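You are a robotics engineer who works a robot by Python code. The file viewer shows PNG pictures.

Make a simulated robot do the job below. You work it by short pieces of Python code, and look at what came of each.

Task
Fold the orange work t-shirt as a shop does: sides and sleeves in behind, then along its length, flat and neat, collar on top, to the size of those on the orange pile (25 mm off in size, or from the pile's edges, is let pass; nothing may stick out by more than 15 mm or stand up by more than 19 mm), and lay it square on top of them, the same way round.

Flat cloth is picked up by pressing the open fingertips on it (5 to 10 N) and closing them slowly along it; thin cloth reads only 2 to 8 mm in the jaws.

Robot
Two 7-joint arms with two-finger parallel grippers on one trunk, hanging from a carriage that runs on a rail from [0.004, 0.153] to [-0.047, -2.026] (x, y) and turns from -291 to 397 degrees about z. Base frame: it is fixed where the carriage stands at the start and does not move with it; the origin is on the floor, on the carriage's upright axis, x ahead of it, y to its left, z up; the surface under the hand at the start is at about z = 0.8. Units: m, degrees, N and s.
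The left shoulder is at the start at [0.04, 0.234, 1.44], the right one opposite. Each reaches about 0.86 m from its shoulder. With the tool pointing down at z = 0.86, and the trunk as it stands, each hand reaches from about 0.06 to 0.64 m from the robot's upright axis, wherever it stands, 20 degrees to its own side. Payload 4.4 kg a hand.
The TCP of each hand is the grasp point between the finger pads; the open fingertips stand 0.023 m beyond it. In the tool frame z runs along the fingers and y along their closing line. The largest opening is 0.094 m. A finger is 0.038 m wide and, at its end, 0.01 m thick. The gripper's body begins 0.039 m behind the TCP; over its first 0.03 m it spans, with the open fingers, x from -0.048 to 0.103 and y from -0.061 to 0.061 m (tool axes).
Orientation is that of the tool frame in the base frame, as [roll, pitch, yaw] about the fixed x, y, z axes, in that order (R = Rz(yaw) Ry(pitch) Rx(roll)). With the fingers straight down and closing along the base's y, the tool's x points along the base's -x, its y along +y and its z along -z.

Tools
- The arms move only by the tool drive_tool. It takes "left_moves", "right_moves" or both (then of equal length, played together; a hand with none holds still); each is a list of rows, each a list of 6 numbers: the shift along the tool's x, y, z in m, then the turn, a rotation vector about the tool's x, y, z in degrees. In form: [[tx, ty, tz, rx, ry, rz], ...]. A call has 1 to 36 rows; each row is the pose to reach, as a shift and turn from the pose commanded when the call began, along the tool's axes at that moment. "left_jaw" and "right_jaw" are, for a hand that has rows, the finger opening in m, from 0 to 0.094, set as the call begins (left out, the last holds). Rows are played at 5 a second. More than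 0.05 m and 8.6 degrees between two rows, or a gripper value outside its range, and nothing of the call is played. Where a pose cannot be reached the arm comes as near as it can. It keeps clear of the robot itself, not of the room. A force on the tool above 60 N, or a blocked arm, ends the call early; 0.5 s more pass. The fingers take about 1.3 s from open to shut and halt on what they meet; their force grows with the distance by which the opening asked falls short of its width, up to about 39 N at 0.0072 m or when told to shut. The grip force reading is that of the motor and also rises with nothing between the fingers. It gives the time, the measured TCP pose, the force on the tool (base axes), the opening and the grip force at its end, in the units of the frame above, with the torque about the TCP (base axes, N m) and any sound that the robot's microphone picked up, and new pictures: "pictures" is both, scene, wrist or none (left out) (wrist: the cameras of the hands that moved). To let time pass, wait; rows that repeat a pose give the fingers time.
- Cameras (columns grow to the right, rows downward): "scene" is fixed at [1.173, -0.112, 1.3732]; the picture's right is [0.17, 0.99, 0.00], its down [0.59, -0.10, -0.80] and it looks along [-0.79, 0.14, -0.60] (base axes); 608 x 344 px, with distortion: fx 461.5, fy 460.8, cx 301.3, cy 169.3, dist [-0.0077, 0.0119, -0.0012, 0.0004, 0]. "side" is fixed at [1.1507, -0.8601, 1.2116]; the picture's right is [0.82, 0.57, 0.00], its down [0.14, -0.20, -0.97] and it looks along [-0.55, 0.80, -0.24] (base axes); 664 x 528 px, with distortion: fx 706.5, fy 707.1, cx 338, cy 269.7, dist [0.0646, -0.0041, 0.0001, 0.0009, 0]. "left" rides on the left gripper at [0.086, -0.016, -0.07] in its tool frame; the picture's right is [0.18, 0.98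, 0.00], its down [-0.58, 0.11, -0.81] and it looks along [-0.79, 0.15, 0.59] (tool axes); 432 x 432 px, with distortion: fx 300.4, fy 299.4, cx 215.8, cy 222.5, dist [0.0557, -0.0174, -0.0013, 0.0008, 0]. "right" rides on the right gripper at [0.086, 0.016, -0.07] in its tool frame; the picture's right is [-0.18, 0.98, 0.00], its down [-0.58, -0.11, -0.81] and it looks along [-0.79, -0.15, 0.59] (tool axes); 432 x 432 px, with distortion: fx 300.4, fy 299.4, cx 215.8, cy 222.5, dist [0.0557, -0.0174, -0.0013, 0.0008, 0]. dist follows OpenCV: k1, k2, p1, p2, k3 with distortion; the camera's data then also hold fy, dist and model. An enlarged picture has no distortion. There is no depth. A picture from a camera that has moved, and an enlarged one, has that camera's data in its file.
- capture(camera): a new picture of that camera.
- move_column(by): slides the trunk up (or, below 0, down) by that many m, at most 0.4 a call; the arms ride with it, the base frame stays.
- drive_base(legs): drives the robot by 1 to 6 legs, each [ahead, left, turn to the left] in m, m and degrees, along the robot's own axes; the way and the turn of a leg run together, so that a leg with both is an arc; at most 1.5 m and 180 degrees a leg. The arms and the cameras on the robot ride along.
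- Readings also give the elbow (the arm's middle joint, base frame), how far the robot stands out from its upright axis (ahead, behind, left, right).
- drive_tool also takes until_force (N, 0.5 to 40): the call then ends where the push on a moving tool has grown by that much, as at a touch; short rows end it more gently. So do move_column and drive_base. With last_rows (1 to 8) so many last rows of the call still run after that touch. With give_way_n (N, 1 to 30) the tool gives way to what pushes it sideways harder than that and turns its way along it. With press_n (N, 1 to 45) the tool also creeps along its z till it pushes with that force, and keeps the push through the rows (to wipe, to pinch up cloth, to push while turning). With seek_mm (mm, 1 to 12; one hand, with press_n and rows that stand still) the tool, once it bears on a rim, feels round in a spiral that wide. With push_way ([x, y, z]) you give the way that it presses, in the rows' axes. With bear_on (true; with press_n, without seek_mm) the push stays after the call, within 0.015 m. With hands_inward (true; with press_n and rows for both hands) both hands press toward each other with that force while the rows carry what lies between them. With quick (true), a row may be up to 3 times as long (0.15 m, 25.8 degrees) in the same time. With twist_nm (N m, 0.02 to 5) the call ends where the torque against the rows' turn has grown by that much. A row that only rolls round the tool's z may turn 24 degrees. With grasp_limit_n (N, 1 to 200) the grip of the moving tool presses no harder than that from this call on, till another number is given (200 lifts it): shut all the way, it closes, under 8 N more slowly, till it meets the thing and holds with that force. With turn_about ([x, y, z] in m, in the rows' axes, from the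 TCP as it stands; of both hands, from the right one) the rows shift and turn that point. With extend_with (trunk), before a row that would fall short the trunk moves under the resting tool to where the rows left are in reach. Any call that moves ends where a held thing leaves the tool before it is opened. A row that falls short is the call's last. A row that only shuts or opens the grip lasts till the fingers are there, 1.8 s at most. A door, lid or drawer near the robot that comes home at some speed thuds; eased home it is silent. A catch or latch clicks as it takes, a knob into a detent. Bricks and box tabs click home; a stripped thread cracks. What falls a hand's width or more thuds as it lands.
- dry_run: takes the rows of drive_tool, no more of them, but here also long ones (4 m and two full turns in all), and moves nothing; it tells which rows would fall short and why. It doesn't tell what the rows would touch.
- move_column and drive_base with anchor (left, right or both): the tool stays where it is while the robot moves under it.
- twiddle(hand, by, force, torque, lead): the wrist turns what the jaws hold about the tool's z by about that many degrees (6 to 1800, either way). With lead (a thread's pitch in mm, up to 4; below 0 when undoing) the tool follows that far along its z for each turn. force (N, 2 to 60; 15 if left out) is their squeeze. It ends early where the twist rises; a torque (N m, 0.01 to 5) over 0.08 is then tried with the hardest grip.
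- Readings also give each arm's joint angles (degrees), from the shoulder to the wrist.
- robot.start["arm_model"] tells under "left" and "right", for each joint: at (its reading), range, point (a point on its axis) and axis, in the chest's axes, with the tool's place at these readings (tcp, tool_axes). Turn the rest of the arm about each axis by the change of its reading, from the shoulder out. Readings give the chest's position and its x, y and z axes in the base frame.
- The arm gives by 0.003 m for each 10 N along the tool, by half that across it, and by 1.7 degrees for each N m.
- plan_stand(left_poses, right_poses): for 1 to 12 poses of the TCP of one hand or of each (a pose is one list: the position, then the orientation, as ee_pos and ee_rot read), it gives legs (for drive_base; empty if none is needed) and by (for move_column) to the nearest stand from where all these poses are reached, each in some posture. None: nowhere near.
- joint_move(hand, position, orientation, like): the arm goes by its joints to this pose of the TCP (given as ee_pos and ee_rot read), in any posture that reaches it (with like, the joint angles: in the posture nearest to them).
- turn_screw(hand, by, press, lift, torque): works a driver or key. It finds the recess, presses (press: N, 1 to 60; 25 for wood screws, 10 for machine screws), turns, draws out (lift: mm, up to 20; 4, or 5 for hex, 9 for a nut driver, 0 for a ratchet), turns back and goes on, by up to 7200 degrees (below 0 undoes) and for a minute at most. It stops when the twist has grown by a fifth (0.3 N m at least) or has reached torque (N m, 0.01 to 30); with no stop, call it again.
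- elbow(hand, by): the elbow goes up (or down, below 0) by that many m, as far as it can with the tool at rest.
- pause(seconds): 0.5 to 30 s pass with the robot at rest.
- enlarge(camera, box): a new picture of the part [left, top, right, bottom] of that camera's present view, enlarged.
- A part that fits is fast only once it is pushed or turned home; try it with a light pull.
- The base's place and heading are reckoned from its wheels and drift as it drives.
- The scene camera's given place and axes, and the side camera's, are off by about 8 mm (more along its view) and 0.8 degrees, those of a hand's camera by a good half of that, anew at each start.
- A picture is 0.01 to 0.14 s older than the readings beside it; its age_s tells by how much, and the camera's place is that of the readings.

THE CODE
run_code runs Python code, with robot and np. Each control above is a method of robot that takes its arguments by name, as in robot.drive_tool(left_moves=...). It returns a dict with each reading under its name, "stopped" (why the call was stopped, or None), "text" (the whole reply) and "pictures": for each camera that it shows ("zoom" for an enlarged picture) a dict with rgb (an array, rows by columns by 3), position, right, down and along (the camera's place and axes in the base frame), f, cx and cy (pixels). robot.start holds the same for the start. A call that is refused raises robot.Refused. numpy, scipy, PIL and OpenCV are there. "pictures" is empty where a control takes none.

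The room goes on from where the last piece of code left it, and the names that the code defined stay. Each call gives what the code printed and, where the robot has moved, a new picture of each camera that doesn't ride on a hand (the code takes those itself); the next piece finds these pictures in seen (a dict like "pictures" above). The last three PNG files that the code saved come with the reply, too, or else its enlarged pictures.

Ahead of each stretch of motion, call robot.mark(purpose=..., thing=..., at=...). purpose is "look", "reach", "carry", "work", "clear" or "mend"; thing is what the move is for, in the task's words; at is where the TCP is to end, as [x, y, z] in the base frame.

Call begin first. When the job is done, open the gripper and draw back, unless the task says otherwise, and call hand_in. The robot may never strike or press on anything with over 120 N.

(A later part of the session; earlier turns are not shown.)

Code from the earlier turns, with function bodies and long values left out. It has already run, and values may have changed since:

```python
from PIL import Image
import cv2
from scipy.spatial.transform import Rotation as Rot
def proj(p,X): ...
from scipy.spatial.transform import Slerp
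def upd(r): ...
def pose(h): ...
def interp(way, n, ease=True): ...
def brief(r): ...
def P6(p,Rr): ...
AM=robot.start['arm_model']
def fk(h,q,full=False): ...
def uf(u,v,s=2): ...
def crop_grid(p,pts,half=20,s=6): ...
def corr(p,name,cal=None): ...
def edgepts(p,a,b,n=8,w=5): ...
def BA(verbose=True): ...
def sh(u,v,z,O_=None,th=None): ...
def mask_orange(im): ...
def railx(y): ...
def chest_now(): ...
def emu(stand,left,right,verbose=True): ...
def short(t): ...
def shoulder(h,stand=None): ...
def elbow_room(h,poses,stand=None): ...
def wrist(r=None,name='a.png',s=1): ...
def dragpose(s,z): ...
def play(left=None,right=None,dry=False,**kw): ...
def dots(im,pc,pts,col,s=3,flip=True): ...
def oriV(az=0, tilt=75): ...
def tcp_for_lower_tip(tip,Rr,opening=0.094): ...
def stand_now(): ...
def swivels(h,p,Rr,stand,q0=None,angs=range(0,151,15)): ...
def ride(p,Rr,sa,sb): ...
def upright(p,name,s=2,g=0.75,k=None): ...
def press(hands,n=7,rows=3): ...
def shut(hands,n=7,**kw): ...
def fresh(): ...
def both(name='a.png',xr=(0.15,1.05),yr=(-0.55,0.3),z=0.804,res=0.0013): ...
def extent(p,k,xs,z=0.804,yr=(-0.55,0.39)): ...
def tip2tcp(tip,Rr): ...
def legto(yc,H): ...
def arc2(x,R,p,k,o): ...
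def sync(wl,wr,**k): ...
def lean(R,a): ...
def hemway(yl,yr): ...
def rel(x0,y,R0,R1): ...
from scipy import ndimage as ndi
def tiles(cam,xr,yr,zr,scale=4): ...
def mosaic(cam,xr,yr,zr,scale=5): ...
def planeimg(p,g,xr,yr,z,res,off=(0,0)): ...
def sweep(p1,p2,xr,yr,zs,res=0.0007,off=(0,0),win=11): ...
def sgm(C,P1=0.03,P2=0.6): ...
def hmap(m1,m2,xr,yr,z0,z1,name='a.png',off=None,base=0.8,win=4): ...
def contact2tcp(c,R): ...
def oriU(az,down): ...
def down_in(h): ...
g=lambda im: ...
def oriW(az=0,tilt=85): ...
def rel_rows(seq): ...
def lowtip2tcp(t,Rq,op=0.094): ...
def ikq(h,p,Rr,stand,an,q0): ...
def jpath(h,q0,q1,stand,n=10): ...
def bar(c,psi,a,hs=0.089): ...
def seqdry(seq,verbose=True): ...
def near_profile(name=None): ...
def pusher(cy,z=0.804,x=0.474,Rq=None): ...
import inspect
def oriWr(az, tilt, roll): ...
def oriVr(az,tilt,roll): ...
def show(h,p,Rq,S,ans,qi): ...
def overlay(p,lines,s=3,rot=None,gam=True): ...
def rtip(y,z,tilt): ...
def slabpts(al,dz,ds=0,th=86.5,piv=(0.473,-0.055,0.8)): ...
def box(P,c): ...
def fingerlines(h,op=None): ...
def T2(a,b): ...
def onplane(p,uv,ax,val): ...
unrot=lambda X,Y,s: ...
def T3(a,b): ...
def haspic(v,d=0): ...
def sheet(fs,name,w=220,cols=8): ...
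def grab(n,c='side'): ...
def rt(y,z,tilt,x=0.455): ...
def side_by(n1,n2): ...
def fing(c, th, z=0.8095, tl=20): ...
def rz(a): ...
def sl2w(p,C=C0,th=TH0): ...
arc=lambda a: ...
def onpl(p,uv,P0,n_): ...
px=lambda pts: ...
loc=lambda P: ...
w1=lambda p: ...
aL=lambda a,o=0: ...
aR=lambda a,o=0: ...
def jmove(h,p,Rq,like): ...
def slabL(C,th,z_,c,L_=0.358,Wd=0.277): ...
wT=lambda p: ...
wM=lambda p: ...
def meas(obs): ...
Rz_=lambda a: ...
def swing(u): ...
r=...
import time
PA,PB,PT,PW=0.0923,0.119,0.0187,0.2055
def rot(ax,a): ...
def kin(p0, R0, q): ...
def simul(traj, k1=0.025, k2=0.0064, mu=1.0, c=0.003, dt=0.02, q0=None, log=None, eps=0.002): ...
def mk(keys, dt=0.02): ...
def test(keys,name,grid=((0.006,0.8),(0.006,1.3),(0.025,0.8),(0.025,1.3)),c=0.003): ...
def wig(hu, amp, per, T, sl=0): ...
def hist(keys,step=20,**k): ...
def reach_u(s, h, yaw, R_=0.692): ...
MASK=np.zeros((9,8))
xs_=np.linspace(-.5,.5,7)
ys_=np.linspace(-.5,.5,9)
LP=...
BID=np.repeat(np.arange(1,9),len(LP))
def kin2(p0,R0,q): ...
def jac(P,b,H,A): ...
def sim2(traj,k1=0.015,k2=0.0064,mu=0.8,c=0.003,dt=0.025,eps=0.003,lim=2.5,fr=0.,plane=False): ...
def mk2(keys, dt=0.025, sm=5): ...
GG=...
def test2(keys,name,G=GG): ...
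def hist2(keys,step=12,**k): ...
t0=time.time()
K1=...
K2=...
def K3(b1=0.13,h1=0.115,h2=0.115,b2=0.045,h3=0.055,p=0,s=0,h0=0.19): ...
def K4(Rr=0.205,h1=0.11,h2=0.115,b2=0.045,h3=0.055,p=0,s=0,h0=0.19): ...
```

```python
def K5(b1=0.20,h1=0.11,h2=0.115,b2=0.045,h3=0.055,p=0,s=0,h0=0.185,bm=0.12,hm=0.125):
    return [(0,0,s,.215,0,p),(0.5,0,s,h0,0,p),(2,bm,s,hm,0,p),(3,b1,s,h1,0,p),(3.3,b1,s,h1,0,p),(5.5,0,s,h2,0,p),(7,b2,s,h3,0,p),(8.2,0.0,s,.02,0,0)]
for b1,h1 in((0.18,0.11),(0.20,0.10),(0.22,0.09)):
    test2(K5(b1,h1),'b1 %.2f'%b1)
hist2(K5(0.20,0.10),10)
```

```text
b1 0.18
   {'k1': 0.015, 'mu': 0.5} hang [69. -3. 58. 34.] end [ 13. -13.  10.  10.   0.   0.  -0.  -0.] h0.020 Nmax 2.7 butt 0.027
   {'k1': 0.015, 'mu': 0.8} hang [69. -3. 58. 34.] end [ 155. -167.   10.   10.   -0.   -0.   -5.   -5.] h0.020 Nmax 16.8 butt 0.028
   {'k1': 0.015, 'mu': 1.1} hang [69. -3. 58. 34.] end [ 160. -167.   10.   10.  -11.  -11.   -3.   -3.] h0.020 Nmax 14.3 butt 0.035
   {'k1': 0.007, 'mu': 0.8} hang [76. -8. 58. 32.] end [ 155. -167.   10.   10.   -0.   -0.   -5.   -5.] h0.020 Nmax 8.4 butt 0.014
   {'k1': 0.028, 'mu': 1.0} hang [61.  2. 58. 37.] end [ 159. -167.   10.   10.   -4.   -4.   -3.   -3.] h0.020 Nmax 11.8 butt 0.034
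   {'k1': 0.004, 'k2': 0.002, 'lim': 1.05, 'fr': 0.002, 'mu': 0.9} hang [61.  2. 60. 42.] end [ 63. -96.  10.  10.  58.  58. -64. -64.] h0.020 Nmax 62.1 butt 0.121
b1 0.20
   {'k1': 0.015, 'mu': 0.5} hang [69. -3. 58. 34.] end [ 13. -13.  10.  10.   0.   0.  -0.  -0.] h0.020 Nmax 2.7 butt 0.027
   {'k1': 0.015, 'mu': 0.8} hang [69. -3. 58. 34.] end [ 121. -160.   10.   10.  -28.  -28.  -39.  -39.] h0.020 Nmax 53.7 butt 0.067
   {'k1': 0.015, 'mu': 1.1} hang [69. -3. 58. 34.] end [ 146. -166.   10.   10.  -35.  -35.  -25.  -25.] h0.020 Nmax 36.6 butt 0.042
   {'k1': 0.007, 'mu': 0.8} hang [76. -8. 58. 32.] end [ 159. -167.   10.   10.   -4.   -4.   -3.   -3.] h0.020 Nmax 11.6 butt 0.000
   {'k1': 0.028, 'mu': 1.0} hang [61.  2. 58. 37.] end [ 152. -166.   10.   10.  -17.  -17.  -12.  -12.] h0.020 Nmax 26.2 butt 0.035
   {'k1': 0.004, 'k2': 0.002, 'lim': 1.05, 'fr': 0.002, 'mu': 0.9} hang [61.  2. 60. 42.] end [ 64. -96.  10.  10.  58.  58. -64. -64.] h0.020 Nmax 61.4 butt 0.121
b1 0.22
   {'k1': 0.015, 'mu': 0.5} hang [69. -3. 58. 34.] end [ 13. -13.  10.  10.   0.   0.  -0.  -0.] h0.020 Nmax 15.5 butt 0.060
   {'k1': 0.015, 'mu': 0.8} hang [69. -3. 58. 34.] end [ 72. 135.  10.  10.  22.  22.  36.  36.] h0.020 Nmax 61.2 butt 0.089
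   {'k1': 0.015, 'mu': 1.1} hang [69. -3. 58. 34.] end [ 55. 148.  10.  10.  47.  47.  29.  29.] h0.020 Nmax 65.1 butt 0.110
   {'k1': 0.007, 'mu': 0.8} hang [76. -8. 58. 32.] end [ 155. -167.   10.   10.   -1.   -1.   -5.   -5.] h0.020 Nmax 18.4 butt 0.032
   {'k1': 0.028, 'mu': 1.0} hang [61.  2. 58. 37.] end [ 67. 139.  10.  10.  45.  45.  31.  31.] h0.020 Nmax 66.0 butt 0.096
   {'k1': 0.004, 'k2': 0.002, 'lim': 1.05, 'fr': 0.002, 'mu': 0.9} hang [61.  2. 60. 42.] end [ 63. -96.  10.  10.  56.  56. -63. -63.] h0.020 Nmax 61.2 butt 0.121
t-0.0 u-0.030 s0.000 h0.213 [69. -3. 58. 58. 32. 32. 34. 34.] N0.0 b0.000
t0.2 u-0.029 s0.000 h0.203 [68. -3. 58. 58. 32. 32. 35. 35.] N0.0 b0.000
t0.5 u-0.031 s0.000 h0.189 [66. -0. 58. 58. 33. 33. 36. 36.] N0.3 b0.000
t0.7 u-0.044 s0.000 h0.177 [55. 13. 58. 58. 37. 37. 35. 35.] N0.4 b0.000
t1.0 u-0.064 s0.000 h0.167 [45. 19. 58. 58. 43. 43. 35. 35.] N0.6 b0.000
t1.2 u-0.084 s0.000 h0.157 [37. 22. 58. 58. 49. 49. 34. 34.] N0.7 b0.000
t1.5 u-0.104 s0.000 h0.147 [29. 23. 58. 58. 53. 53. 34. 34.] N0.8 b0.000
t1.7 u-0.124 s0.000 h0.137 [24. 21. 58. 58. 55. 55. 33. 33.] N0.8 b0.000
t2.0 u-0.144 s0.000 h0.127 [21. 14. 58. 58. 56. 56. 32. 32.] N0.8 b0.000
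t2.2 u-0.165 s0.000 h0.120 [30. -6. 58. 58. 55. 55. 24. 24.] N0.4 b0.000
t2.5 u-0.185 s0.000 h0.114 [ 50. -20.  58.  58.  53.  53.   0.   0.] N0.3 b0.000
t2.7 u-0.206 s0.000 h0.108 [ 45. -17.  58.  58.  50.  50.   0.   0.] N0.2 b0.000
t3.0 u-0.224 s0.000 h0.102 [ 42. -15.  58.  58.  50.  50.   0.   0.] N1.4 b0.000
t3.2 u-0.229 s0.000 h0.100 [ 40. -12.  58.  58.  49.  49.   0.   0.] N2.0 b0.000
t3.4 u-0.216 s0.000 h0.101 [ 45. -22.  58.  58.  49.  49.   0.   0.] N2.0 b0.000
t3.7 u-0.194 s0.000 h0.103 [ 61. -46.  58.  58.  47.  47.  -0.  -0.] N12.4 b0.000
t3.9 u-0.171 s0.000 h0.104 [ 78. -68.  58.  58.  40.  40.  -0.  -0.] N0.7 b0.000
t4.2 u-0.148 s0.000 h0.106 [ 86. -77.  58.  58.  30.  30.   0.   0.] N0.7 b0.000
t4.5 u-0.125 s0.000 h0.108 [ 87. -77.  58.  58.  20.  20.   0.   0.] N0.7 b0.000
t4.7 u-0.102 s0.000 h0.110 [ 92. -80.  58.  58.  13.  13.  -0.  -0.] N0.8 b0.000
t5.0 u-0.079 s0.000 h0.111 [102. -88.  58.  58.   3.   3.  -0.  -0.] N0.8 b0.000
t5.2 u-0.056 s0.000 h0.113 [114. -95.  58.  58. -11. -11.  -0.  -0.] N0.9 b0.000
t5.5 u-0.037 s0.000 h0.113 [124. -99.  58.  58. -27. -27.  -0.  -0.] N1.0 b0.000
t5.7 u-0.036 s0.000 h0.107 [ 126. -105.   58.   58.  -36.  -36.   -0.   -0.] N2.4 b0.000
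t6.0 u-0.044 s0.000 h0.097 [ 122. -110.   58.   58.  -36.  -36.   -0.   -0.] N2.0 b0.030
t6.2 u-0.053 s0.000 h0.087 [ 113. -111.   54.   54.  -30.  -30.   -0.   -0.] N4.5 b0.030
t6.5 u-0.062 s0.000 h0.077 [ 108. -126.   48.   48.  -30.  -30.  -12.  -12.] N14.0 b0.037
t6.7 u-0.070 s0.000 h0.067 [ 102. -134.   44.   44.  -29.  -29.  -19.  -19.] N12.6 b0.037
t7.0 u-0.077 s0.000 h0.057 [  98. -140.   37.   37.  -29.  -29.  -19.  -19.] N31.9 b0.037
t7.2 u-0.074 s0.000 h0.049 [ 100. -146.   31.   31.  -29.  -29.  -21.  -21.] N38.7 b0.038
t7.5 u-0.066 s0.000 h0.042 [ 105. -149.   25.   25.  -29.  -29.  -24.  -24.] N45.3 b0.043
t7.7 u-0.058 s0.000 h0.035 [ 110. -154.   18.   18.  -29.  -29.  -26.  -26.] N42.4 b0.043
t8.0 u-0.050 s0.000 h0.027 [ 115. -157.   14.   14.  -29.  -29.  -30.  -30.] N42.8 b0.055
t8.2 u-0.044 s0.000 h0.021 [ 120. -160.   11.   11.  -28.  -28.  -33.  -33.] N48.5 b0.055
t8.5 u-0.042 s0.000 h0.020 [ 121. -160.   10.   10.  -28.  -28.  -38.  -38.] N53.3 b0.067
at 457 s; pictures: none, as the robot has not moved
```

```python
def mk3(keys,dt=0.025,sm=5):
    # keys: (t,u,s,z of mid plane above B's top,yaw,pitch_up,roll)
    k=np.array(keys,float);k=np.vstack([[k[0,0]-1.5,*k[0,1:]],k,[k[-1,0]+0.4,*k[-1,1:]]])
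    ts=np.arange(k[0,0],k[-1,0],dt);V=np.stack([np.interp(ts,k[:,0],k[:,i]) for i in range(1,7)],1);V=ndi.gaussian_filter1d(V,sm,axis=0,mode='nearest')
    return [(np.array([u,s,z]),rot(2,np.radians(y))@rot(1,-np.radians(p))@rot(0,np.radians(r_))) for u,s,z,y,p,r_ in V]
src=inspect.getsource(sim2).replace("if q[0]<-0.3: break","pass");exec(src)
def test3(keys,name,G=GG):
    T_=mk3(keys);print(name)
    for kw in G:
        o=sim2(T_,**kw);print('  ',kw,'flag',o[58,3:11].round(0),'end',o[-1,3:11].round(0),'Nmax %.1f butt %.3f'%(o[:,-2].max(),o[-1,-1]))
def hist3(keys,step=12,**k):
    o=sim2(mk3(keys),**k)
    for i in range(58,len(o),step): print('t%.1f u%.3f s%.3f z%.3f'%(i*.025-1.5,o[i,0],o[i,1],o[i,2]),o[i,3:11].round(0),'N%.1f b%.3f'%(o[i,-2],o[i,-1]))
U=-0.045
KF=[(0,U,-.15,.20,0,0,90),(0.4,U,-.145,.178,0,0,90),(1.2,U,-.08,.158,0,0,80),(2.0,U,-.02,.115,0,0,65),(2.8,U,.03,.085,0,0,50),(3.6,U,.04,.072,0,0,35),(5,U,0,.044,0,0,0)]
test3(KF,'flag');hist3(KF)
```

```text
flag
   {'k1': 0.015, 'mu': 0.5} flag [-19.  -6.  -0. 104.  -1. 101.  -2. 102.] end [ 22. -22.  17.  19.   1.   1.  -0.   0.] Nmax 13.6 butt 0.057
   {'k1': 0.015, 'mu': 0.8} flag [-19.  -6.  -0. 104.  -1. 101.  -2. 102.] end [ 22. -22.  17.  22.   1.   1.  -0.   0.] Nmax 13.6 butt 0.048
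   {'k1': 0.015, 'mu': 1.1} flag [-19.  -6.  -0. 104.  -1. 101.  -2. 102.] end [ 22. -22.  17.  24.   1.   1.  -0.   0.] Nmax 13.6 butt 0.070
   {'k1': 0.007, 'mu': 0.8} flag [-10.  -5.  -0. 104.  -0. 101.  -1. 102.] end [ 22. -22.  17.  22.   1.   1.  -0.   0.] Nmax 10.7 butt 0.048
   {'k1': 0.028, 'mu': 1.0} flag [  4.   1.  -0. 104.   0. 101.   0. 102.] end [ 22. -21.  17.  23.   1.   1.   0.   0.] Nmax 13.8 butt 0.083
   {'k1': 0.004, 'k2': 0.002, 'lim': 1.05, 'fr': 0.002, 'mu': 0.9} flag [32.  0.  8. 61.  7. 61.  7. 61.] end [-53.  61.  17.  22.  35.  49.  60.  60.] Nmax 19.7 butt 0.125
t-0.0 u-0.045 s-0.150 z0.198 [-19.  -6.  -0. 104.  -1. 101.  -2. 102.] N0.0 b0.000
t0.2 u-0.045 s-0.146 z0.186 [ -9.  -3.  -0. 104.  -0. 103.  -1. 104.] N0.0 b0.000
t0.6 u-0.045 s-0.132 z0.174 [ -3.  -1.  -2. 105.  -2. 105.  -1. 105.] N13.6 b0.000
t0.9 u-0.045 s-0.108 z0.167 [ -2.  -1.  -8. 105.  -9. 105.  -8. 104.] N2.2 b0.047
t1.2 u-0.045 s-0.084 z0.158 [  2.  -2. -15. 103. -18. 103. -18. 103.] N0.5 b0.047
t1.5 u-0.045 s-0.061 z0.145 [  7.  -4. -21. 101. -25. 101. -26. 101.] N1.2 b0.047
t1.8 u-0.045 s-0.039 z0.128 [  9.  -6. -28.  99. -35.  99. -35.  99.] N0.8 b0.047
t2.1 u-0.045 s-0.017 z0.114 [ 14.  -7. -34.  97. -43.  97. -45.  96.] N0.4 b0.048
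t2.4 u-0.045 s0.002 z0.102 [ 19. -10. -37.  94. -47.  94. -50.  94.] N0.4 b0.048
t2.7 u-0.045 s0.020 z0.091 [ 23. -11. -36.  91. -48.  91. -53.  91.] N0.4 b0.048
t3.0 u-0.045 s0.032 z0.083 [ 24. -15. -32.  88. -47.  87. -53.  87.] N3.3 b0.048
t3.2 u-0.045 s0.036 z0.078 [ 25. -25. -27.  85. -44.  84. -42.  85.] N2.7 b0.048
t3.6 u-0.045 s0.038 z0.073 [ 23. -23. -21.  81. -38.  79. -36.  80.] N2.0 b0.048
t3.9 u-0.045 s0.033 z0.067 [ 21. -21. -14.  77. -30.  69. -29.  69.] N1.7 b0.048
t4.2 u-0.045 s0.024 z0.061 [ 21. -21.  -6.  66. -22.  56. -21.  55.] N1.7 b0.048
t4.5 u-0.045 s0.016 z0.055 [ 21. -21.   2.  56. -14.  42. -14.  40.] N1.3 b0.048
t4.8 u-0.045 s0.007 z0.049 [ 21. -21.  10.  42.  -6.  26.  -6.  22.] N1.1 b0.048
t5.1 u-0.045 s0.001 z0.045 [ 22. -22.  17.  31.   0.   8.  -1.   3.] N1.4 b0.048
t5.4 u-0.045 s0.000 z0.044 [ 22. -22.  17.  22.   1.   1.  -0.   0.] N1.1 b0.048
at 457 s; pictures: none, as the robot has not moved
```

```python
CT=np.array([0.436,-0.323]);THT=146.5;CM=np.array([0.431,-0.321]);THM=141.7
wT=lambda p:sl2w(p,CT,THT);wM=lambda p:sl2w(p,CM,THM)
dirv=lambda az:np.array([np.cos(np.radians(az)),np.sin(np.radians(az)),0])
pl,Rl=pose('left');pr,Rr_=pose('right')
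RWp=oriW(52,90);pMg=np.r_[wM((-0.1385+0.04-0.023,0.0)),0.8095];pMpre=pMg-0.085*dirv(52)
RCp=oriV(106,90);cor=np.r_[wT((-0.1385,-0.179)),0.85];pCg=cor+(0.05-0.023)*dirv(106);pCpre=pCg-0.085*dirv(106)
print(pMg,pMpre,pCg,pCpre)
sl=Slerp([0,1],Rot.concatenate([Rl,RWp]));sr=Slerp([0,1],Rot.concatenate([Rr_,RCp]))
n0=24
LA=[(pl+0.016*dirv(144)+[0,0,0.004],Rl)];RA=[(pr+0.018*dirv(310)+[0,0,0.002],Rr_)]
LA+=interp([LA[0],(np.array((0.275,-0.15,0.88)),sl(0.03)),(np.array((0.235,-0.22,0.95)),sl(0.2)),(np.array((0.21,-0.39,0.95)),sl(0.6)),(np.array((0.255,-0.49,0.88)),sl(0.92)),(pMpre,RWp)],n0-1)
RA+=interp([RA[0],(np.array((0.61,-0.51,0.835)),sr(0.1)),(np.array((0.575,-0.575,0.845)),sr(0.55)),(pCpre,RCp)],n0-1)
print(elbow_room('left',LA),elbow_room('right',RA))
Lx=[(pMg,RWp),(pMg-0.12*dirv(52)+[0,0,0.015],oriW(48,90)),(np.array((0.215,-0.585,0.84)),oriW(35,90))];Rx=[(pCg,RCp),(pCg+[0,0,0.07],oriV(106,94)),(pCg+[0,0,0.07],oriV(106,94))]
play(LA+Lx,RA+Rx,dry=True)
for p,Rq in Lx: show('left',p,Rq,stand_now(),(-10,15,40),[10,1,-41,81,-83,-82,3])
```

```text
[ 0.35569685 -0.41635033  0.8095    ] [ 0.30336562 -0.48333124  0.8095    ] [ 0.50138008 -0.51133584  0.85      ] [ 0.52480926 -0.59304309  0.85      ]
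reach max 0.542, elbow y max -0.034, z min 0.880 reach max 0.690, elbow y max -0.631, z min 0.930
left hand would fall short: row 17, 18, 19, 20, 21, 22, 23, 24, 25, 26, 27 (row 17: joint 3, 6 at its end (1 is at the shoulder); short by 0.004 m and 2.0 degrees; another posture of the arm reaches the last pose; with extend_with the robot looks for a place from which the rows are in reach)
right hand would fall short: row 13, 14, 15, 16, 17, 18, 19, 20, 21, 22, 23, 24, 25, 26, 27 (row 13: joint 7 at its end (1 is at the shoulder); short by 0.004 m and 1.0 degrees; another posture of the arm reaches the last pose; with extend_with the robot looks for a place from which the rows are in reach)
  an -10 [ -8.  -2. -31.  88. -98. -70.   8.] elbow [-0.046 -0.441  0.881] err 0.0
  an 15 [  3.  10. -51.  88. -81. -89.   8.] elbow [-0.002 -0.357  0.884] err 0.0
  an 40 [  18.   18.  -74.   88.  -64. -106.   13.] elbow [ 0.067 -0.296  0.909] err 0.0
  an -10 [-10.   3. -53.  94. -96. -88.   5.] elbow [-0.07  -0.421  0.882] err 0.0
  an 15 [   6.   11.  -73.   94.  -80. -107.    5.] elbow [ 0.007 -0.357  0.884] err 0.0
  an 40 [  23.   13.  -95.   94.  -61. -126.   13.] elbow [ 0.098 -0.325  0.911] err 0.0
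  an -10 [ -8.   8. -72.  98. -96. -95.   2.] elbow [-0.078 -0.396  0.883] err 0.0
  an 15 [   9.   10.  -93.   98.  -80. -115.    3.] elbow [ 0.02  -0.36   0.885] err 0.0
  an 40 [  26.    6. -113.   98.  -61. -133.   11.] elbow [ 0.121 -0.362  0.913] err 0.0
at 457 s; pictures: scene, side
```

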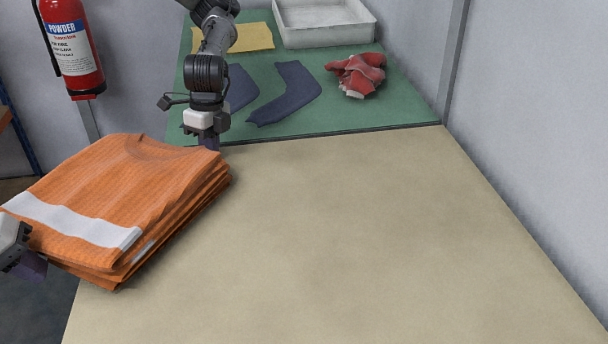

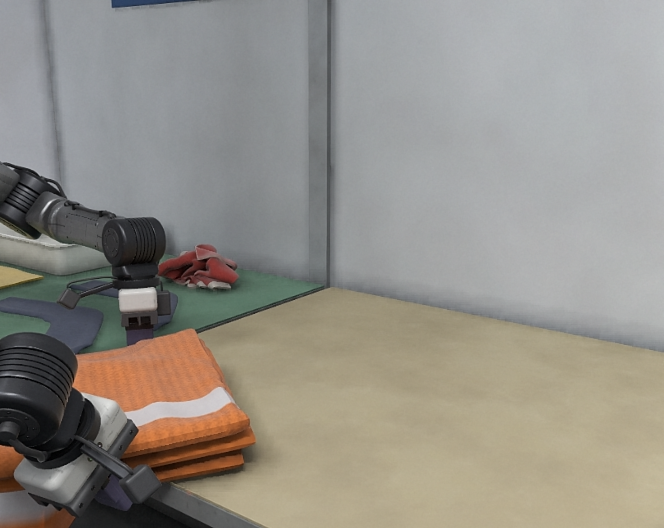

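```python
def margin(h,q):
    R_=np.array(AM[h]['range']);return np.minimum(q-R_[:,0],R_[:,1]-q)
def best(h,p,Rq,S,qi,ans=(0,20,40,60,80)):
    out=[]
    for an in ans:
        q=ikq(h,p,Rq,S,an,qi);out.append('%d:%d(j%d)'%(an,margin(h,q).min(),margin(h,q).argmin()+1))
    return ' '.join(out)
for S in[(-0.80,25,1.254),(-0.85,32,1.254),(-0.90,40,1.254)]:
    print(S,shoulder('left',S).round(2),shoulder('right',S).round(2))
    for p,Rq in[(pMpre,RWp)]+Lx: print('  L',p.round(2),best('left',p,Rq,S,[10,1,-41,81,-83,-62,3]),elbow_room('left',[(p,Rq)],S)[:16])
    for p,Rq in[(pCpre,RCp)]+Rx[:2]: print('  R',p.round(2),best('right',p,Rq,S,[60,10,-110,60,80,50,-100],(40,60,80,100,120)),elbow_room('right',[(p,Rq)],S)[:16])
```

```text
(-0.8, 25, 1.254) [-0.08 -0.57  1.25] [ 0.12 -1.    1.25]
  L [ 0.3  -0.48  0.81] 0:28(j2) 20:38(j2) 40:24(j6) 60:10(j6) 80:0(j6) reach max 0.529,
  L [ 0.36 -0.42  0.81] 0:23(j2) 20:34(j2) 40:38(j6) 60:26(j6) 80:15(j6) reach max 0.558,
  L [ 0.28 -0.51  0.82] 0:31(j2) 20:37(j6) 40:21(j6) 60:7(j6) 80:-4(j6) reach max 0.503,
  L [ 0.22 -0.58  0.84] 0:34(j4) 20:29(j6) 40:12(j6) 60:-3(j6) 80:-16(j6) reach max 0.458,
  R [ 0.52 -0.59  0.85] 40:36(j2) 60:41(j2) 80:44(j2) 100:43(j3) 120:22(j3) reach max 0.655,
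  R [ 0.5  -0.51  0.85] 40:27(j2) 60:31(j2) 80:32(j2) 100:32(j2) 120:19(j3) reach max 0.675,
  R [ 0.5  -0.51  0.92] 40:32(j2) 60:37(j2) 80:39(j2) 100:38(j2) 120:20(j3) reach max 0.641,
(-0.85, 32, 1.254) [-0.11 -0.63  1.25] [ 0.14 -1.03  1.25]
  L [ 0.3  -0.48  0.81] 0:25(j2) 20:36(j2) 40:36(j6) 60:23(j6) 80:12(j6) reach max 0.544,
  L [ 0.36 -0.42  0.81] 0:21(j2) 20:32(j2) 40:40(j2) 60:36(j6) 80:26(j6) reach max 0.582,
  L [ 0.28 -0.51  0.82] 0:28(j2) 20:39(j2) 40:35(j6) 60:21(j6) 80:8(j6) reach max 0.514,
  L [ 0.22 -0.58  0.84] 0:34(j4) 20:34(j4) 40:31(j6) 60:15(j6) 80:0(j6) reach max 0.459,
  R [ 0.52 -0.59  0.85] 40:38(j2) 60:43(j2) 80:46(j2) 100:45(j3) 120:24(j3) reach max 0.653,
  R [ 0.5  -0.51  0.85] 40:29(j2) 60:32(j2) 80:34(j2) 100:33(j2) 120:21(j3) reach max 0.678,
  R [ 0.5  -0.51  0.92] 40:33(j2) 60:39(j2) 80:41(j2) 100:40(j2) 120:21(j3) reach max 0.644,
(-0.9, 40, 1.254) [-0.14 -0.69  1.25] [ 0.16 -1.05  1.25]
  L [ 0.3  -0.48  0.81] 0:22(j2) 20:32(j2) 40:40(j2) 60:35(j6) 80:24(j6) reach max 0.568,
  L [ 0.36 -0.42  0.81] 0:19(j2) 20:28(j2) 40:35(j2) 60:40(j2) 80:38(j6) reach max 0.615,
  L [ 0.28 -0.51  0.82] 0:25(j2) 20:36(j2) 40:44(j2) 60:34(j6) 80:22(j6) reach max 0.536,
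  L [ 0.22 -0.58  0.84] 0:34(j2) 20:37(j4) 40:37(j4) 60:34(j6) 80:19(j6) reach max 0.471,
  R [ 0.52 -0.59  0.85] 40:40(j2) 60:46(j2) 80:50(j2) 100:47(j3) 120:25(j3) reach max 0.651,
  R [ 0.5  -0.51  0.85] 40:31(j2) 60:35(j2) 80:37(j2) 100:37(j2) 120:23(j3) reach max 0.679,
  R [ 0.5  -0.51  0.92] 40:36(j2) 60:41(j2) 80:44(j2) 100:43(j3) 120:22(j3) reach max 0.646,
at 457 s; pictures: none, as the robot has not moved
```

```python
S1=(-0.90,40,1.254)
HL=(np.array((0.225,-0.49,0.98)),oriW(55,65));HR=(np.array((0.53,-0.64,0.90)),oriV(106,85))
(hl,hr)=rel_rows([(S1,HL),(S1,HR)]);print(hl[0].round(3),hr[0].round(3))
sl=Slerp([0,1],Rot.concatenate([Rl,hl[1]]))
n0=20
LA=[(pl+0.016*dirv(144)+[0,0,0.004],Rl)];RA=[(pr+0.018*dirv(310)+[0,0,0.002],Rr_)]
LA+=interp([LA[0],(np.array((0.285,-0.155,0.89)),sl(0.05)),(np.array((0.305,-0.22,0.97)),sl(0.35)),hl],n0-1)
RA+=interp([RA[0],(np.array((0.605,-0.52,0.84)),oriV(86,38)),hr],n0-1)
Lx=[(pMpre,RWp),(pMg,RWp),(pMg-0.12*dirv(52)+[0,0,0.015],oriW(48,90)),(np.array((0.215,-0.585,0.84)),oriW(35,90))];Rx=[(pCpre,RCp),(pCg,RCp),(pCg+[0,0,0.07],oriV(106,94)),(pCg+[0,0,0.07],oriV(106,94))]
play(LA+rel_rows([(S1,x) for x in Lx]),RA+rel_rows([(S1,x) for x in Rx]),dry=True)
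```

```text
[ 0.391 -0.391  0.981] [ 0.595 -0.663  0.901]
right hand would fall short: row 21, 22, 23, 24 (row 21: joint 7 at its end (1 is at the shoulder); short by 0.068 m and 5.0 degrees; another posture of the arm reaches the last pose; with extend_with the robot looks for a place from which the rows are in reach)
at 457 s; pictures: scene, side
```

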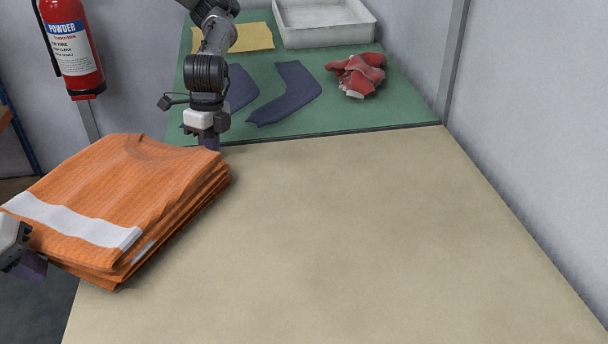

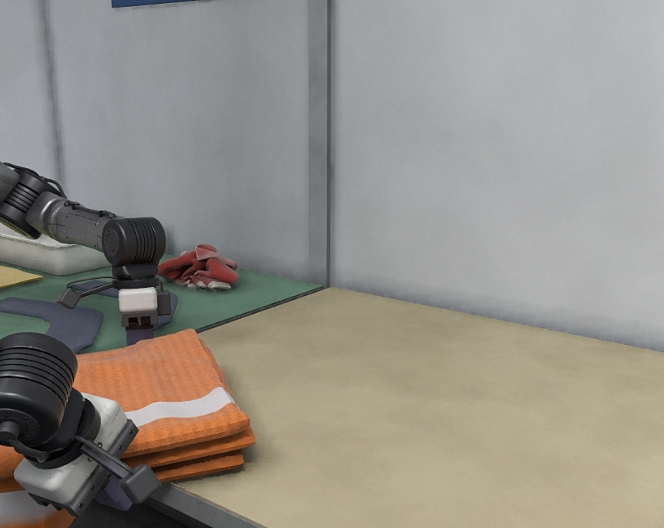

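```python
show('right',*hr,stand_now(),(60,80,100),[60,10,-100,55,80,45,-105])
for mid in([(np.array((0.60,-0.53,0.84)),oriV(75,38)),(np.array((0.60,-0.62,0.87)),oriV(58,75))],
           [(np.array((0.60,-0.53,0.84)),oriV(70,40)),(np.array((0.60,-0.60,0.87)),oriV(45,70)),(np.array((0.60,-0.65,0.89)),oriV(55,90))],
           [(np.array((0.60,-0.53,0.84)),oriV(70,55)),(np.array((0.60,-0.60,0.87)),oriV(55,90))]):
    RA=[(pr+0.018*dirv(310)+[0,0,0.002],Rr_)];RA+=interp([RA[0]]+mid+[hr],n0-1)
    print(max(np.degrees((RA[i+1][1]*RA[i][1].inv()).magnitude()) for i in range(n0-1)));play(None,RA+rel_rows([(S1,x) for x in Rx]),dry=True)
```

```text
an 60 [ 32.  34. -47.  75. -40.  39.  -9.] elbow [ 0.305 -1.006  0.992] err 0.0
  an 80 [ 44.  40. -71.  75.  -8.  34. -29.] elbow [ 0.342 -1.025  1.042] err 0.0
  an 100 [ 59.  41. -97.  75.  25.  36. -51.] elbow [ 0.379 -1.021  1.095] err 0.0
5.929765604792442
every row is in reach
7.770921062229544
every row is in reach
6.682152334635977
every row is in reach
at 457 s; pictures: scene, side
```

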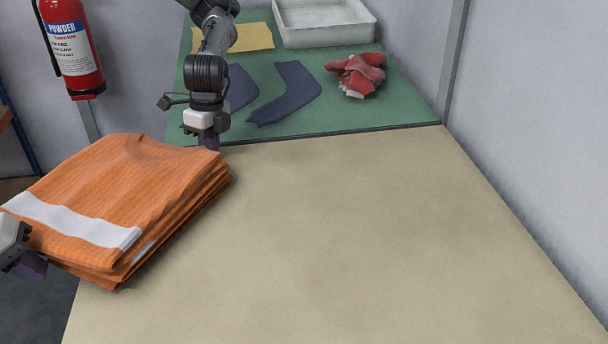

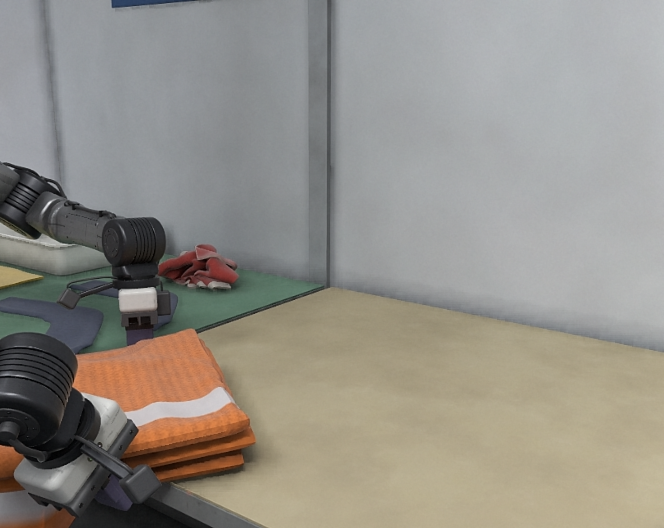

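```python
RA=[(pr+0.018*dirv(310)+[0,0,0.002],Rr_)];RA+=interp([RA[0],(np.array((0.60,-0.53,0.84)),oriV(75,38)),(np.array((0.60,-0.62,0.87)),oriV(58,75)),hr],n0-1)
robot.mark(purpose='reach',thing='orange pile',at=[float(v) for v in pCg])
r=play(LA,RA,left_jaw=0.055,right_jaw=0.094)
if not r['stopped'] and np.linalg.norm(pose('left')[0]-hl[0])<0.01 and np.linalg.norm(pose('right')[0]-hr[0])<0.01:
    r=upd(robot.drive_base(legs=[legto(-0.90,39.3)]));brief(r)
W=wrist(None,'c.png',1.5)
```

```text
Traceback (most recent call last):
  File "code203", line 3, in <module>
    r=play(LA,RA,left_jaw=0.055,right_jaw=0.094)
  File "code24", line 13, in play
    r=upd(robot.drive_tool(**args,**kw));brief(r);return r
          ~~~~~~~~~~~~~~~~^^^^^^^^^^^^^
Refused: row 10 steps farther than a row can; nothing moved
at 457 s; pictures: scene, side
```

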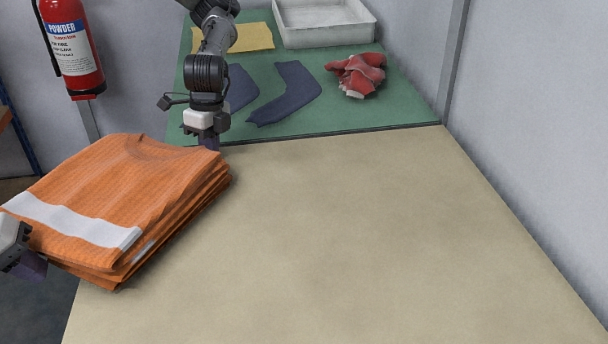

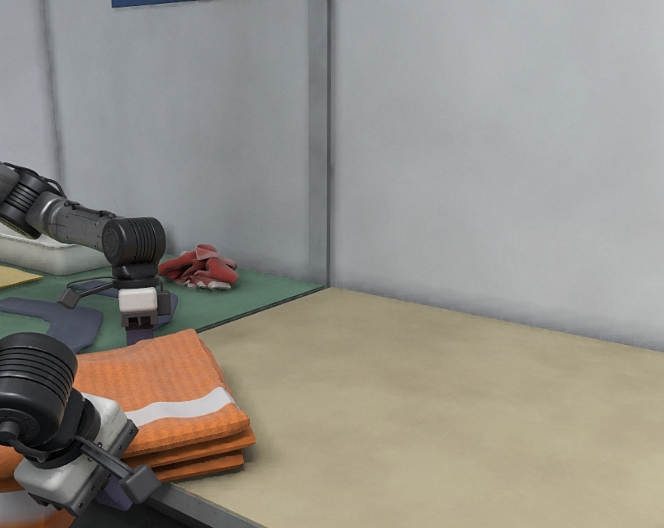

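```python
n0=23
LA=[(pl+0.016*dirv(144)+[0,0,0.004],Rl)];LA+=interp([LA[0],(np.array((0.285,-0.155,0.89)),sl(0.05)),(np.array((0.305,-0.22,0.97)),sl(0.35)),hl],n0-1)
RA=[(pr+0.018*dirv(310)+[0,0,0.002],Rr_)];RA+=interp([RA[0],(np.array((0.60,-0.53,0.84)),oriV(75,38)),(np.array((0.60,-0.62,0.87)),oriV(58,75)),hr],n0-1)
def steps(Wy): return round(max(np.linalg.norm(Wy[i+1][0]-Wy[i][0]) for i in range(len(Wy)-1)),4),round(max(np.degrees((Wy[i+1][1]*Wy[i][1].inv()).magnitude()) for i in range(len(Wy)-1)),2)
print(steps(LA),steps(RA))
robot.mark(purpose='reach',thing='orange pile',at=[float(v) for v in pCg])
r=play(LA,RA,left_jaw=0.055,right_jaw=0.094)
if not r['stopped'] and np.linalg.norm(pose('left')[0]-hl[0])<0.01 and np.linalg.norm(pose('right')[0]-hr[0])<0.01:
    r=upd(robot.drive_base(legs=[legto(-0.90,39.3)]));brief(r)
W=wrist(None,'c.png',1.5)
```

```text
(np.float64(0.0231), np.float64(7.65)) (np.float64(0.0123), np.float64(5.11))
stopped: None t 461.6
left [0.3891, -0.3922, 0.9815] [114.9, -0.1, 117.5] F [0.5, -2.3, 2.2] open 0.0548 grip 0.0 q [45.9, 38.3, -82.4, 129.8, -15.1, -102.9, -0.2] elb [0.147, -0.153, 1.039]
right [0.5904, -0.6589, 0.8988] [-95.1, 0.0, -10.8] F [0.4, 0.8, 4.3] open 0.0936 grip 0.0 q [74.4, 36.0, -125.8, 75.5, 56.4, 45.2, -69.5] elb [0.416, -0.99, 1.15]
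base [-0.0141, -0.6423, 12.7] chest [-0.0145, -0.6444, 1.2536]
stopped: None t 463.7
left [0.2318, -0.5023, 0.9809] [115.0, 0.0, 143.4] F [2.4, -1.1, 1.0] open 0.0548 grip 0.0 q [45.9, 38.2, -82.3, 129.8, -15.1, -102.9, -0.1] elb [-0.09, -0.392, 1.038]
right [0.5292, -0.6543, 0.8986] [-95.1, 0.0, 15.1] F [0.6, -0.8, 3.9] open 0.0936 grip 0.0 q [74.4, 36.0, -125.8, 75.5, 56.5, 45.2, -69.6] elb [0.517, -1.028, 1.15]
base [-0.0206, -0.9039, 39.1] chest [-0.0215, -0.9048, 1.2535]
at 464 s; pictures: scene, side, c.png
```

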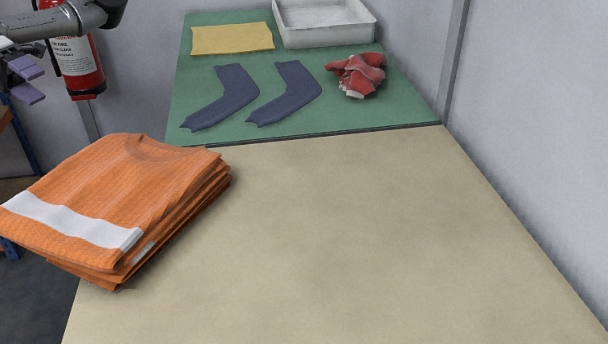

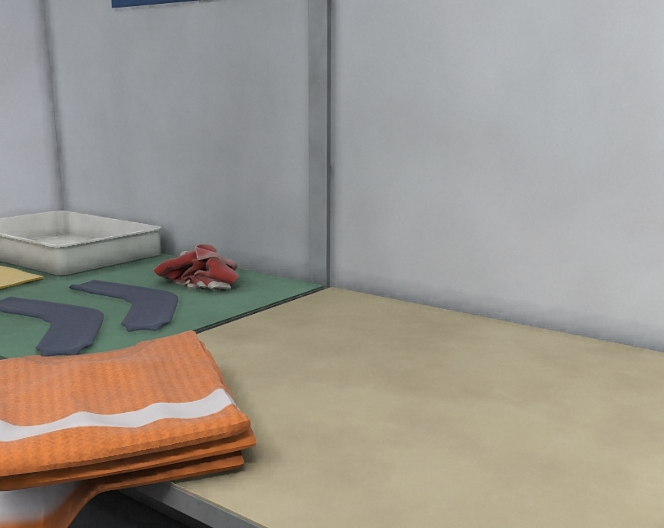

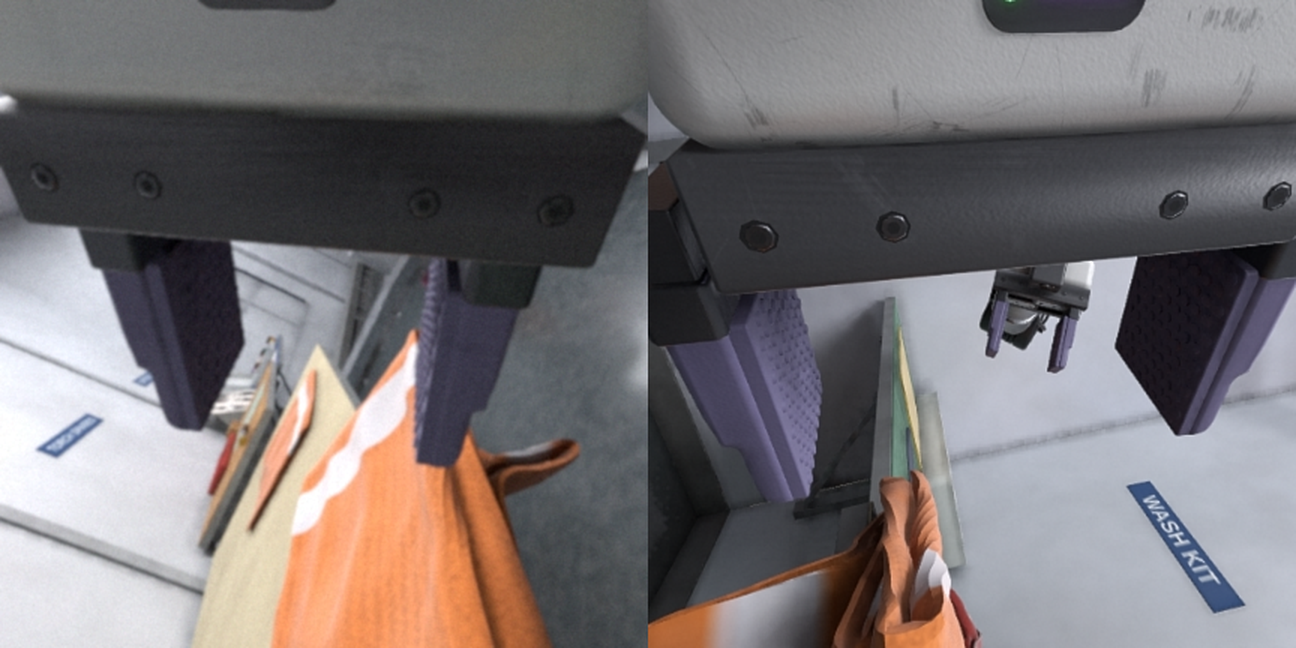

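```python
pl,Rl=pose('left');pr,Rr_=pose('right')
LA=interp([(pl,Rl),(np.array((0.275,-0.505,0.86)),oriW(52,84)),(pMpre,RWp)],8);RA=interp([(pr,Rr_),(pCpre,RCp)],8)
if play(LA,RA,dry=True):
    r=play(LA,RA,pictures='wrist');W=wrist(r,'c.png',1.5)
    TE=[((0.26,-0.376,0.8),(0.55,-0.381,0.8),(255,255,0)),((0.26,-0.376,0.8),(0.26,-0.1,0.8),(255,255,0))]
    L=TE+slabL(CM,THM,0.80,(0,255,0))+slabL(CT,THT,0.8187,(0,255,255))+slabL(CT,THT,0.8374,(0,0,255))
    Image.fromarray(np.hstack([overlay(W[0],L,2.3,1),overlay(W[1],L,2.3,-1)])).save('c.png')
```

```text
every row is in reach
stopped: None t 465.8
left [0.3032, -0.4829, 0.8101] [90.0, -0.3, 142.2] F [1.1, -1.1, 2.8] open 0.0548 grip 0.1 q [38.2, 23.1, -93.7, 83.1, -50.0, -86.9, 25.4] elb [-0.042, -0.468, 0.972]
right [0.5249, -0.5929, 0.8508] [-90.0, 0.2, 16.1] F [0.2, 0.1, 4.1] open 0.0936 grip 0.0 q [65.0, 22.0, -123.0, 52.1, 55.2, 55.2, -63.3] elb [0.476, -0.954, 1.088]
base [-0.0206, -0.9044, 39.1] chest [-0.0213, -0.9049, 1.2539]
at 466 s; pictures: scene, side, c.png
```

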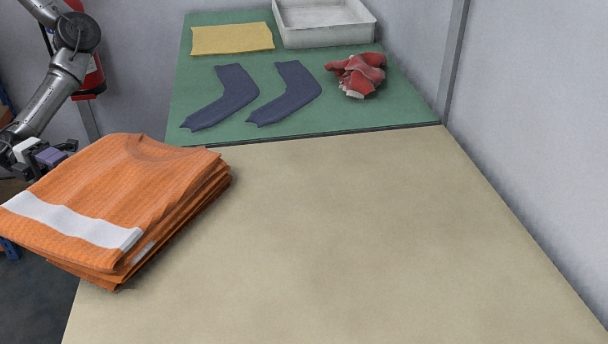

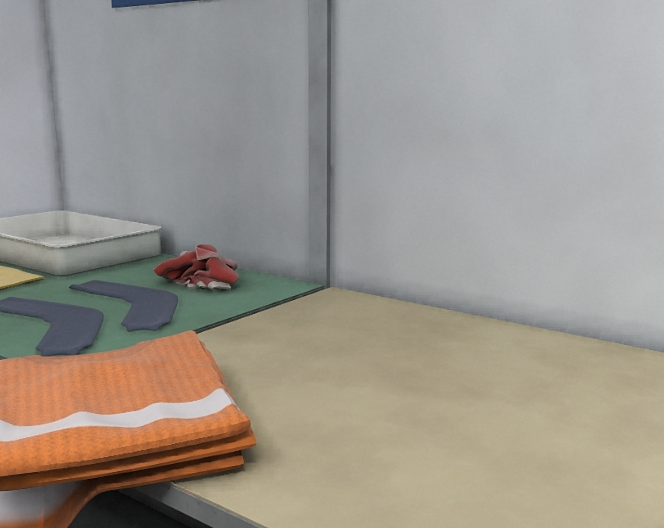

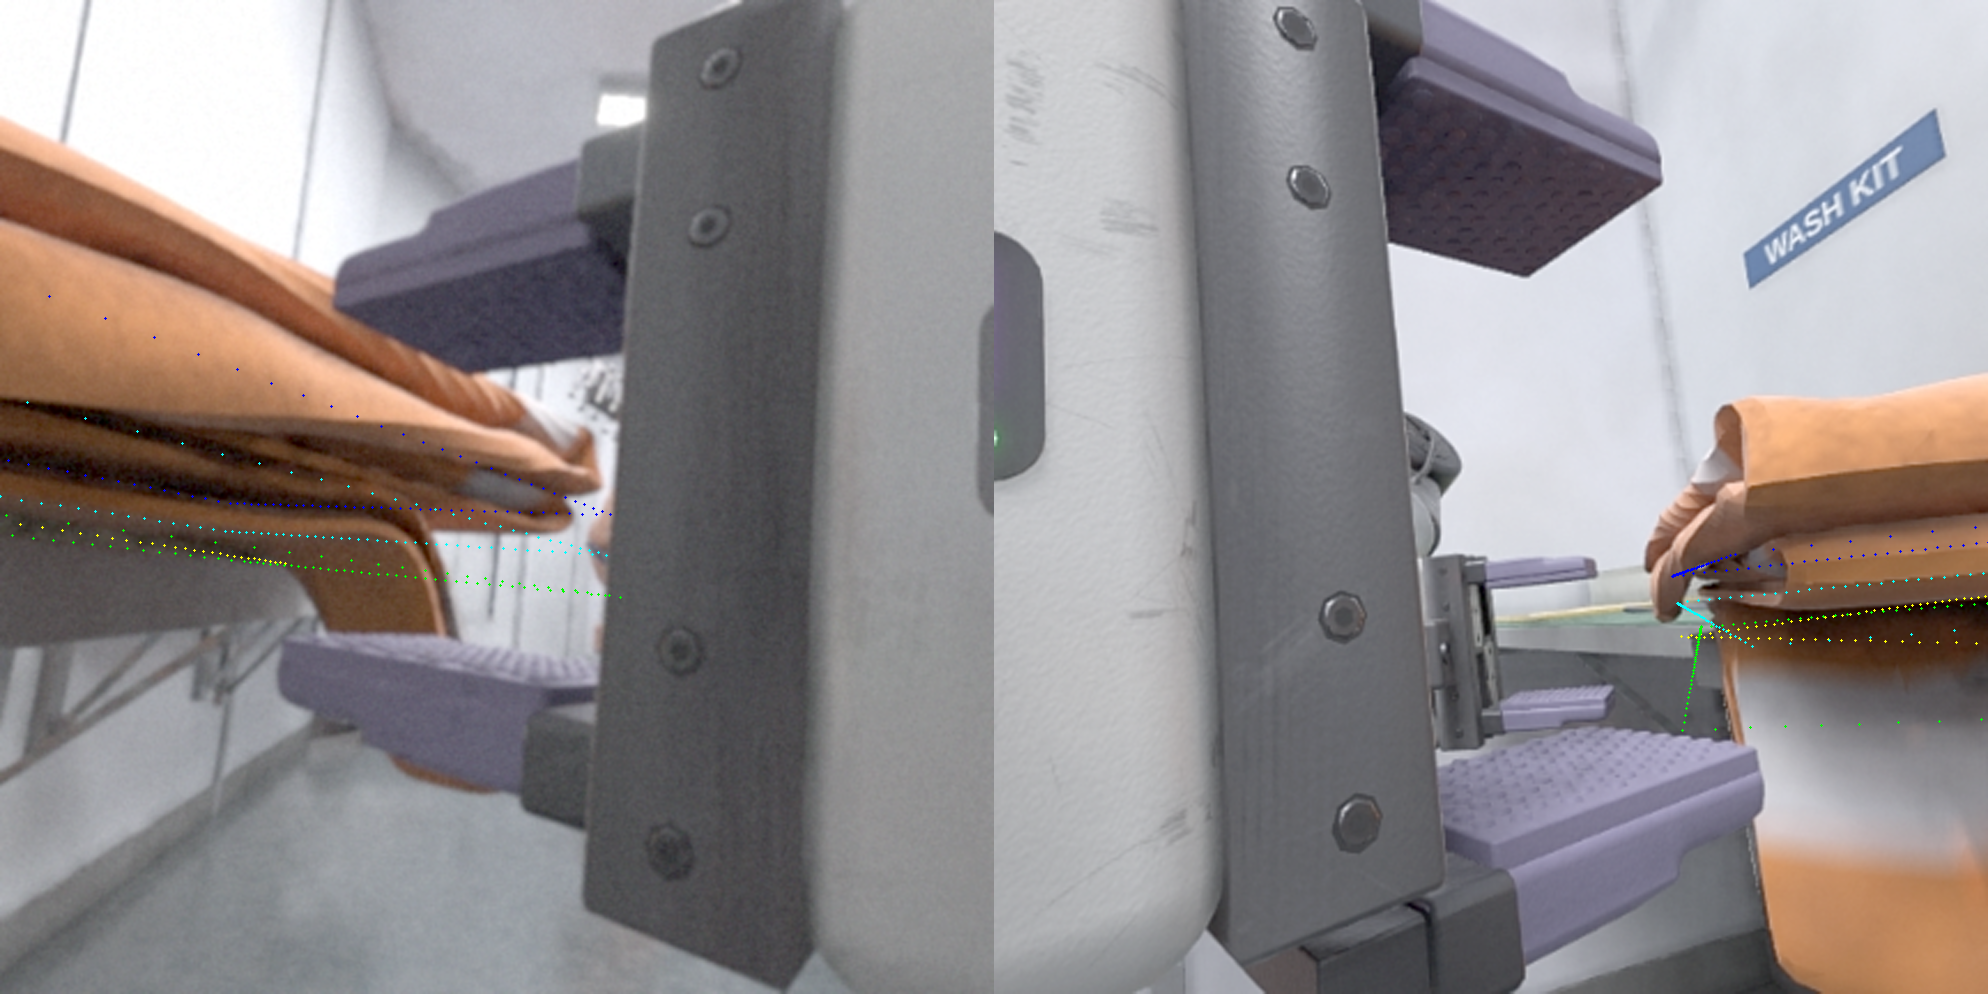

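```python
zr=robot.enlarge(camera='right',box=[150,40,290,180])['pictures']['zoom']
zl=robot.enlarge(camera='left',box=[170,0,390,280])['pictures']['zoom']
def Tl(xp,z_,c,y0=-0.179,y1=0.14): return (np.r_[wT((xp,y0)),z_],np.r_[wT((xp,y1)),z_],c)
L=[Tl(-0.1385,0.8187,(0,255,255)),Tl(-0.1385,0.8374,(0,0,255)),Tl(-0.1535,0.83,(255,0,0)),(np.r_[wT((-0.1385,-0.179)),0.8],np.r_[wT((-0.1385,-0.179)),0.87],(0,255,0))]
Image.fromarray(overlay(zr,L,2.6,-1)).save('a.png');Image.fromarray(overlay(zl,L,2.6,1)).save('b.png')
zc_=robot.enlarge(camera='scene',box=[0,115,250,300])['pictures']['zoom'];zc2=corr(zc_,'scene')
ex_=rz(THT-90)
def ortho_slab(p,C,th,z_,res=0.0004,rx=0.19,ry=0.23):
    xs=np.arange(rx,-rx,-res);ys=np.arange(ry,-ry,-res);X,Y=np.meshgrid(xs,ys,indexing='ij');Pw=np.stack([X.ravel(),Y.ravel()],1)@rz(th-90).T+C
    uv=proj(p,np.c_[Pw,np.full(len(Pw),z_)]).reshape(X.shape+(2,)).astype(np.float32);im=g(cv2.remap(np.ascontiguousarray(p['rgb']),uv[...,0],uv[...,1],cv2.INTER_CUBIC))
    f=lambda x,y:(int((ry-y)/res),int((rx-x)/res))
    cv2.rectangle(im,f(0.1385,0.179),f(-0.1385,-0.179),(0,0,255),1);cv2.rectangle(im,f(0.1535,0.194),f(-0.1535,-0.194),(255,0,0),1);return im
Image.fromarray(ortho_slab(zc2,CT,THT,0.855)).save('c.png')
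```

```text
at 466 s; pictures: a.png, b.png, c.png
```

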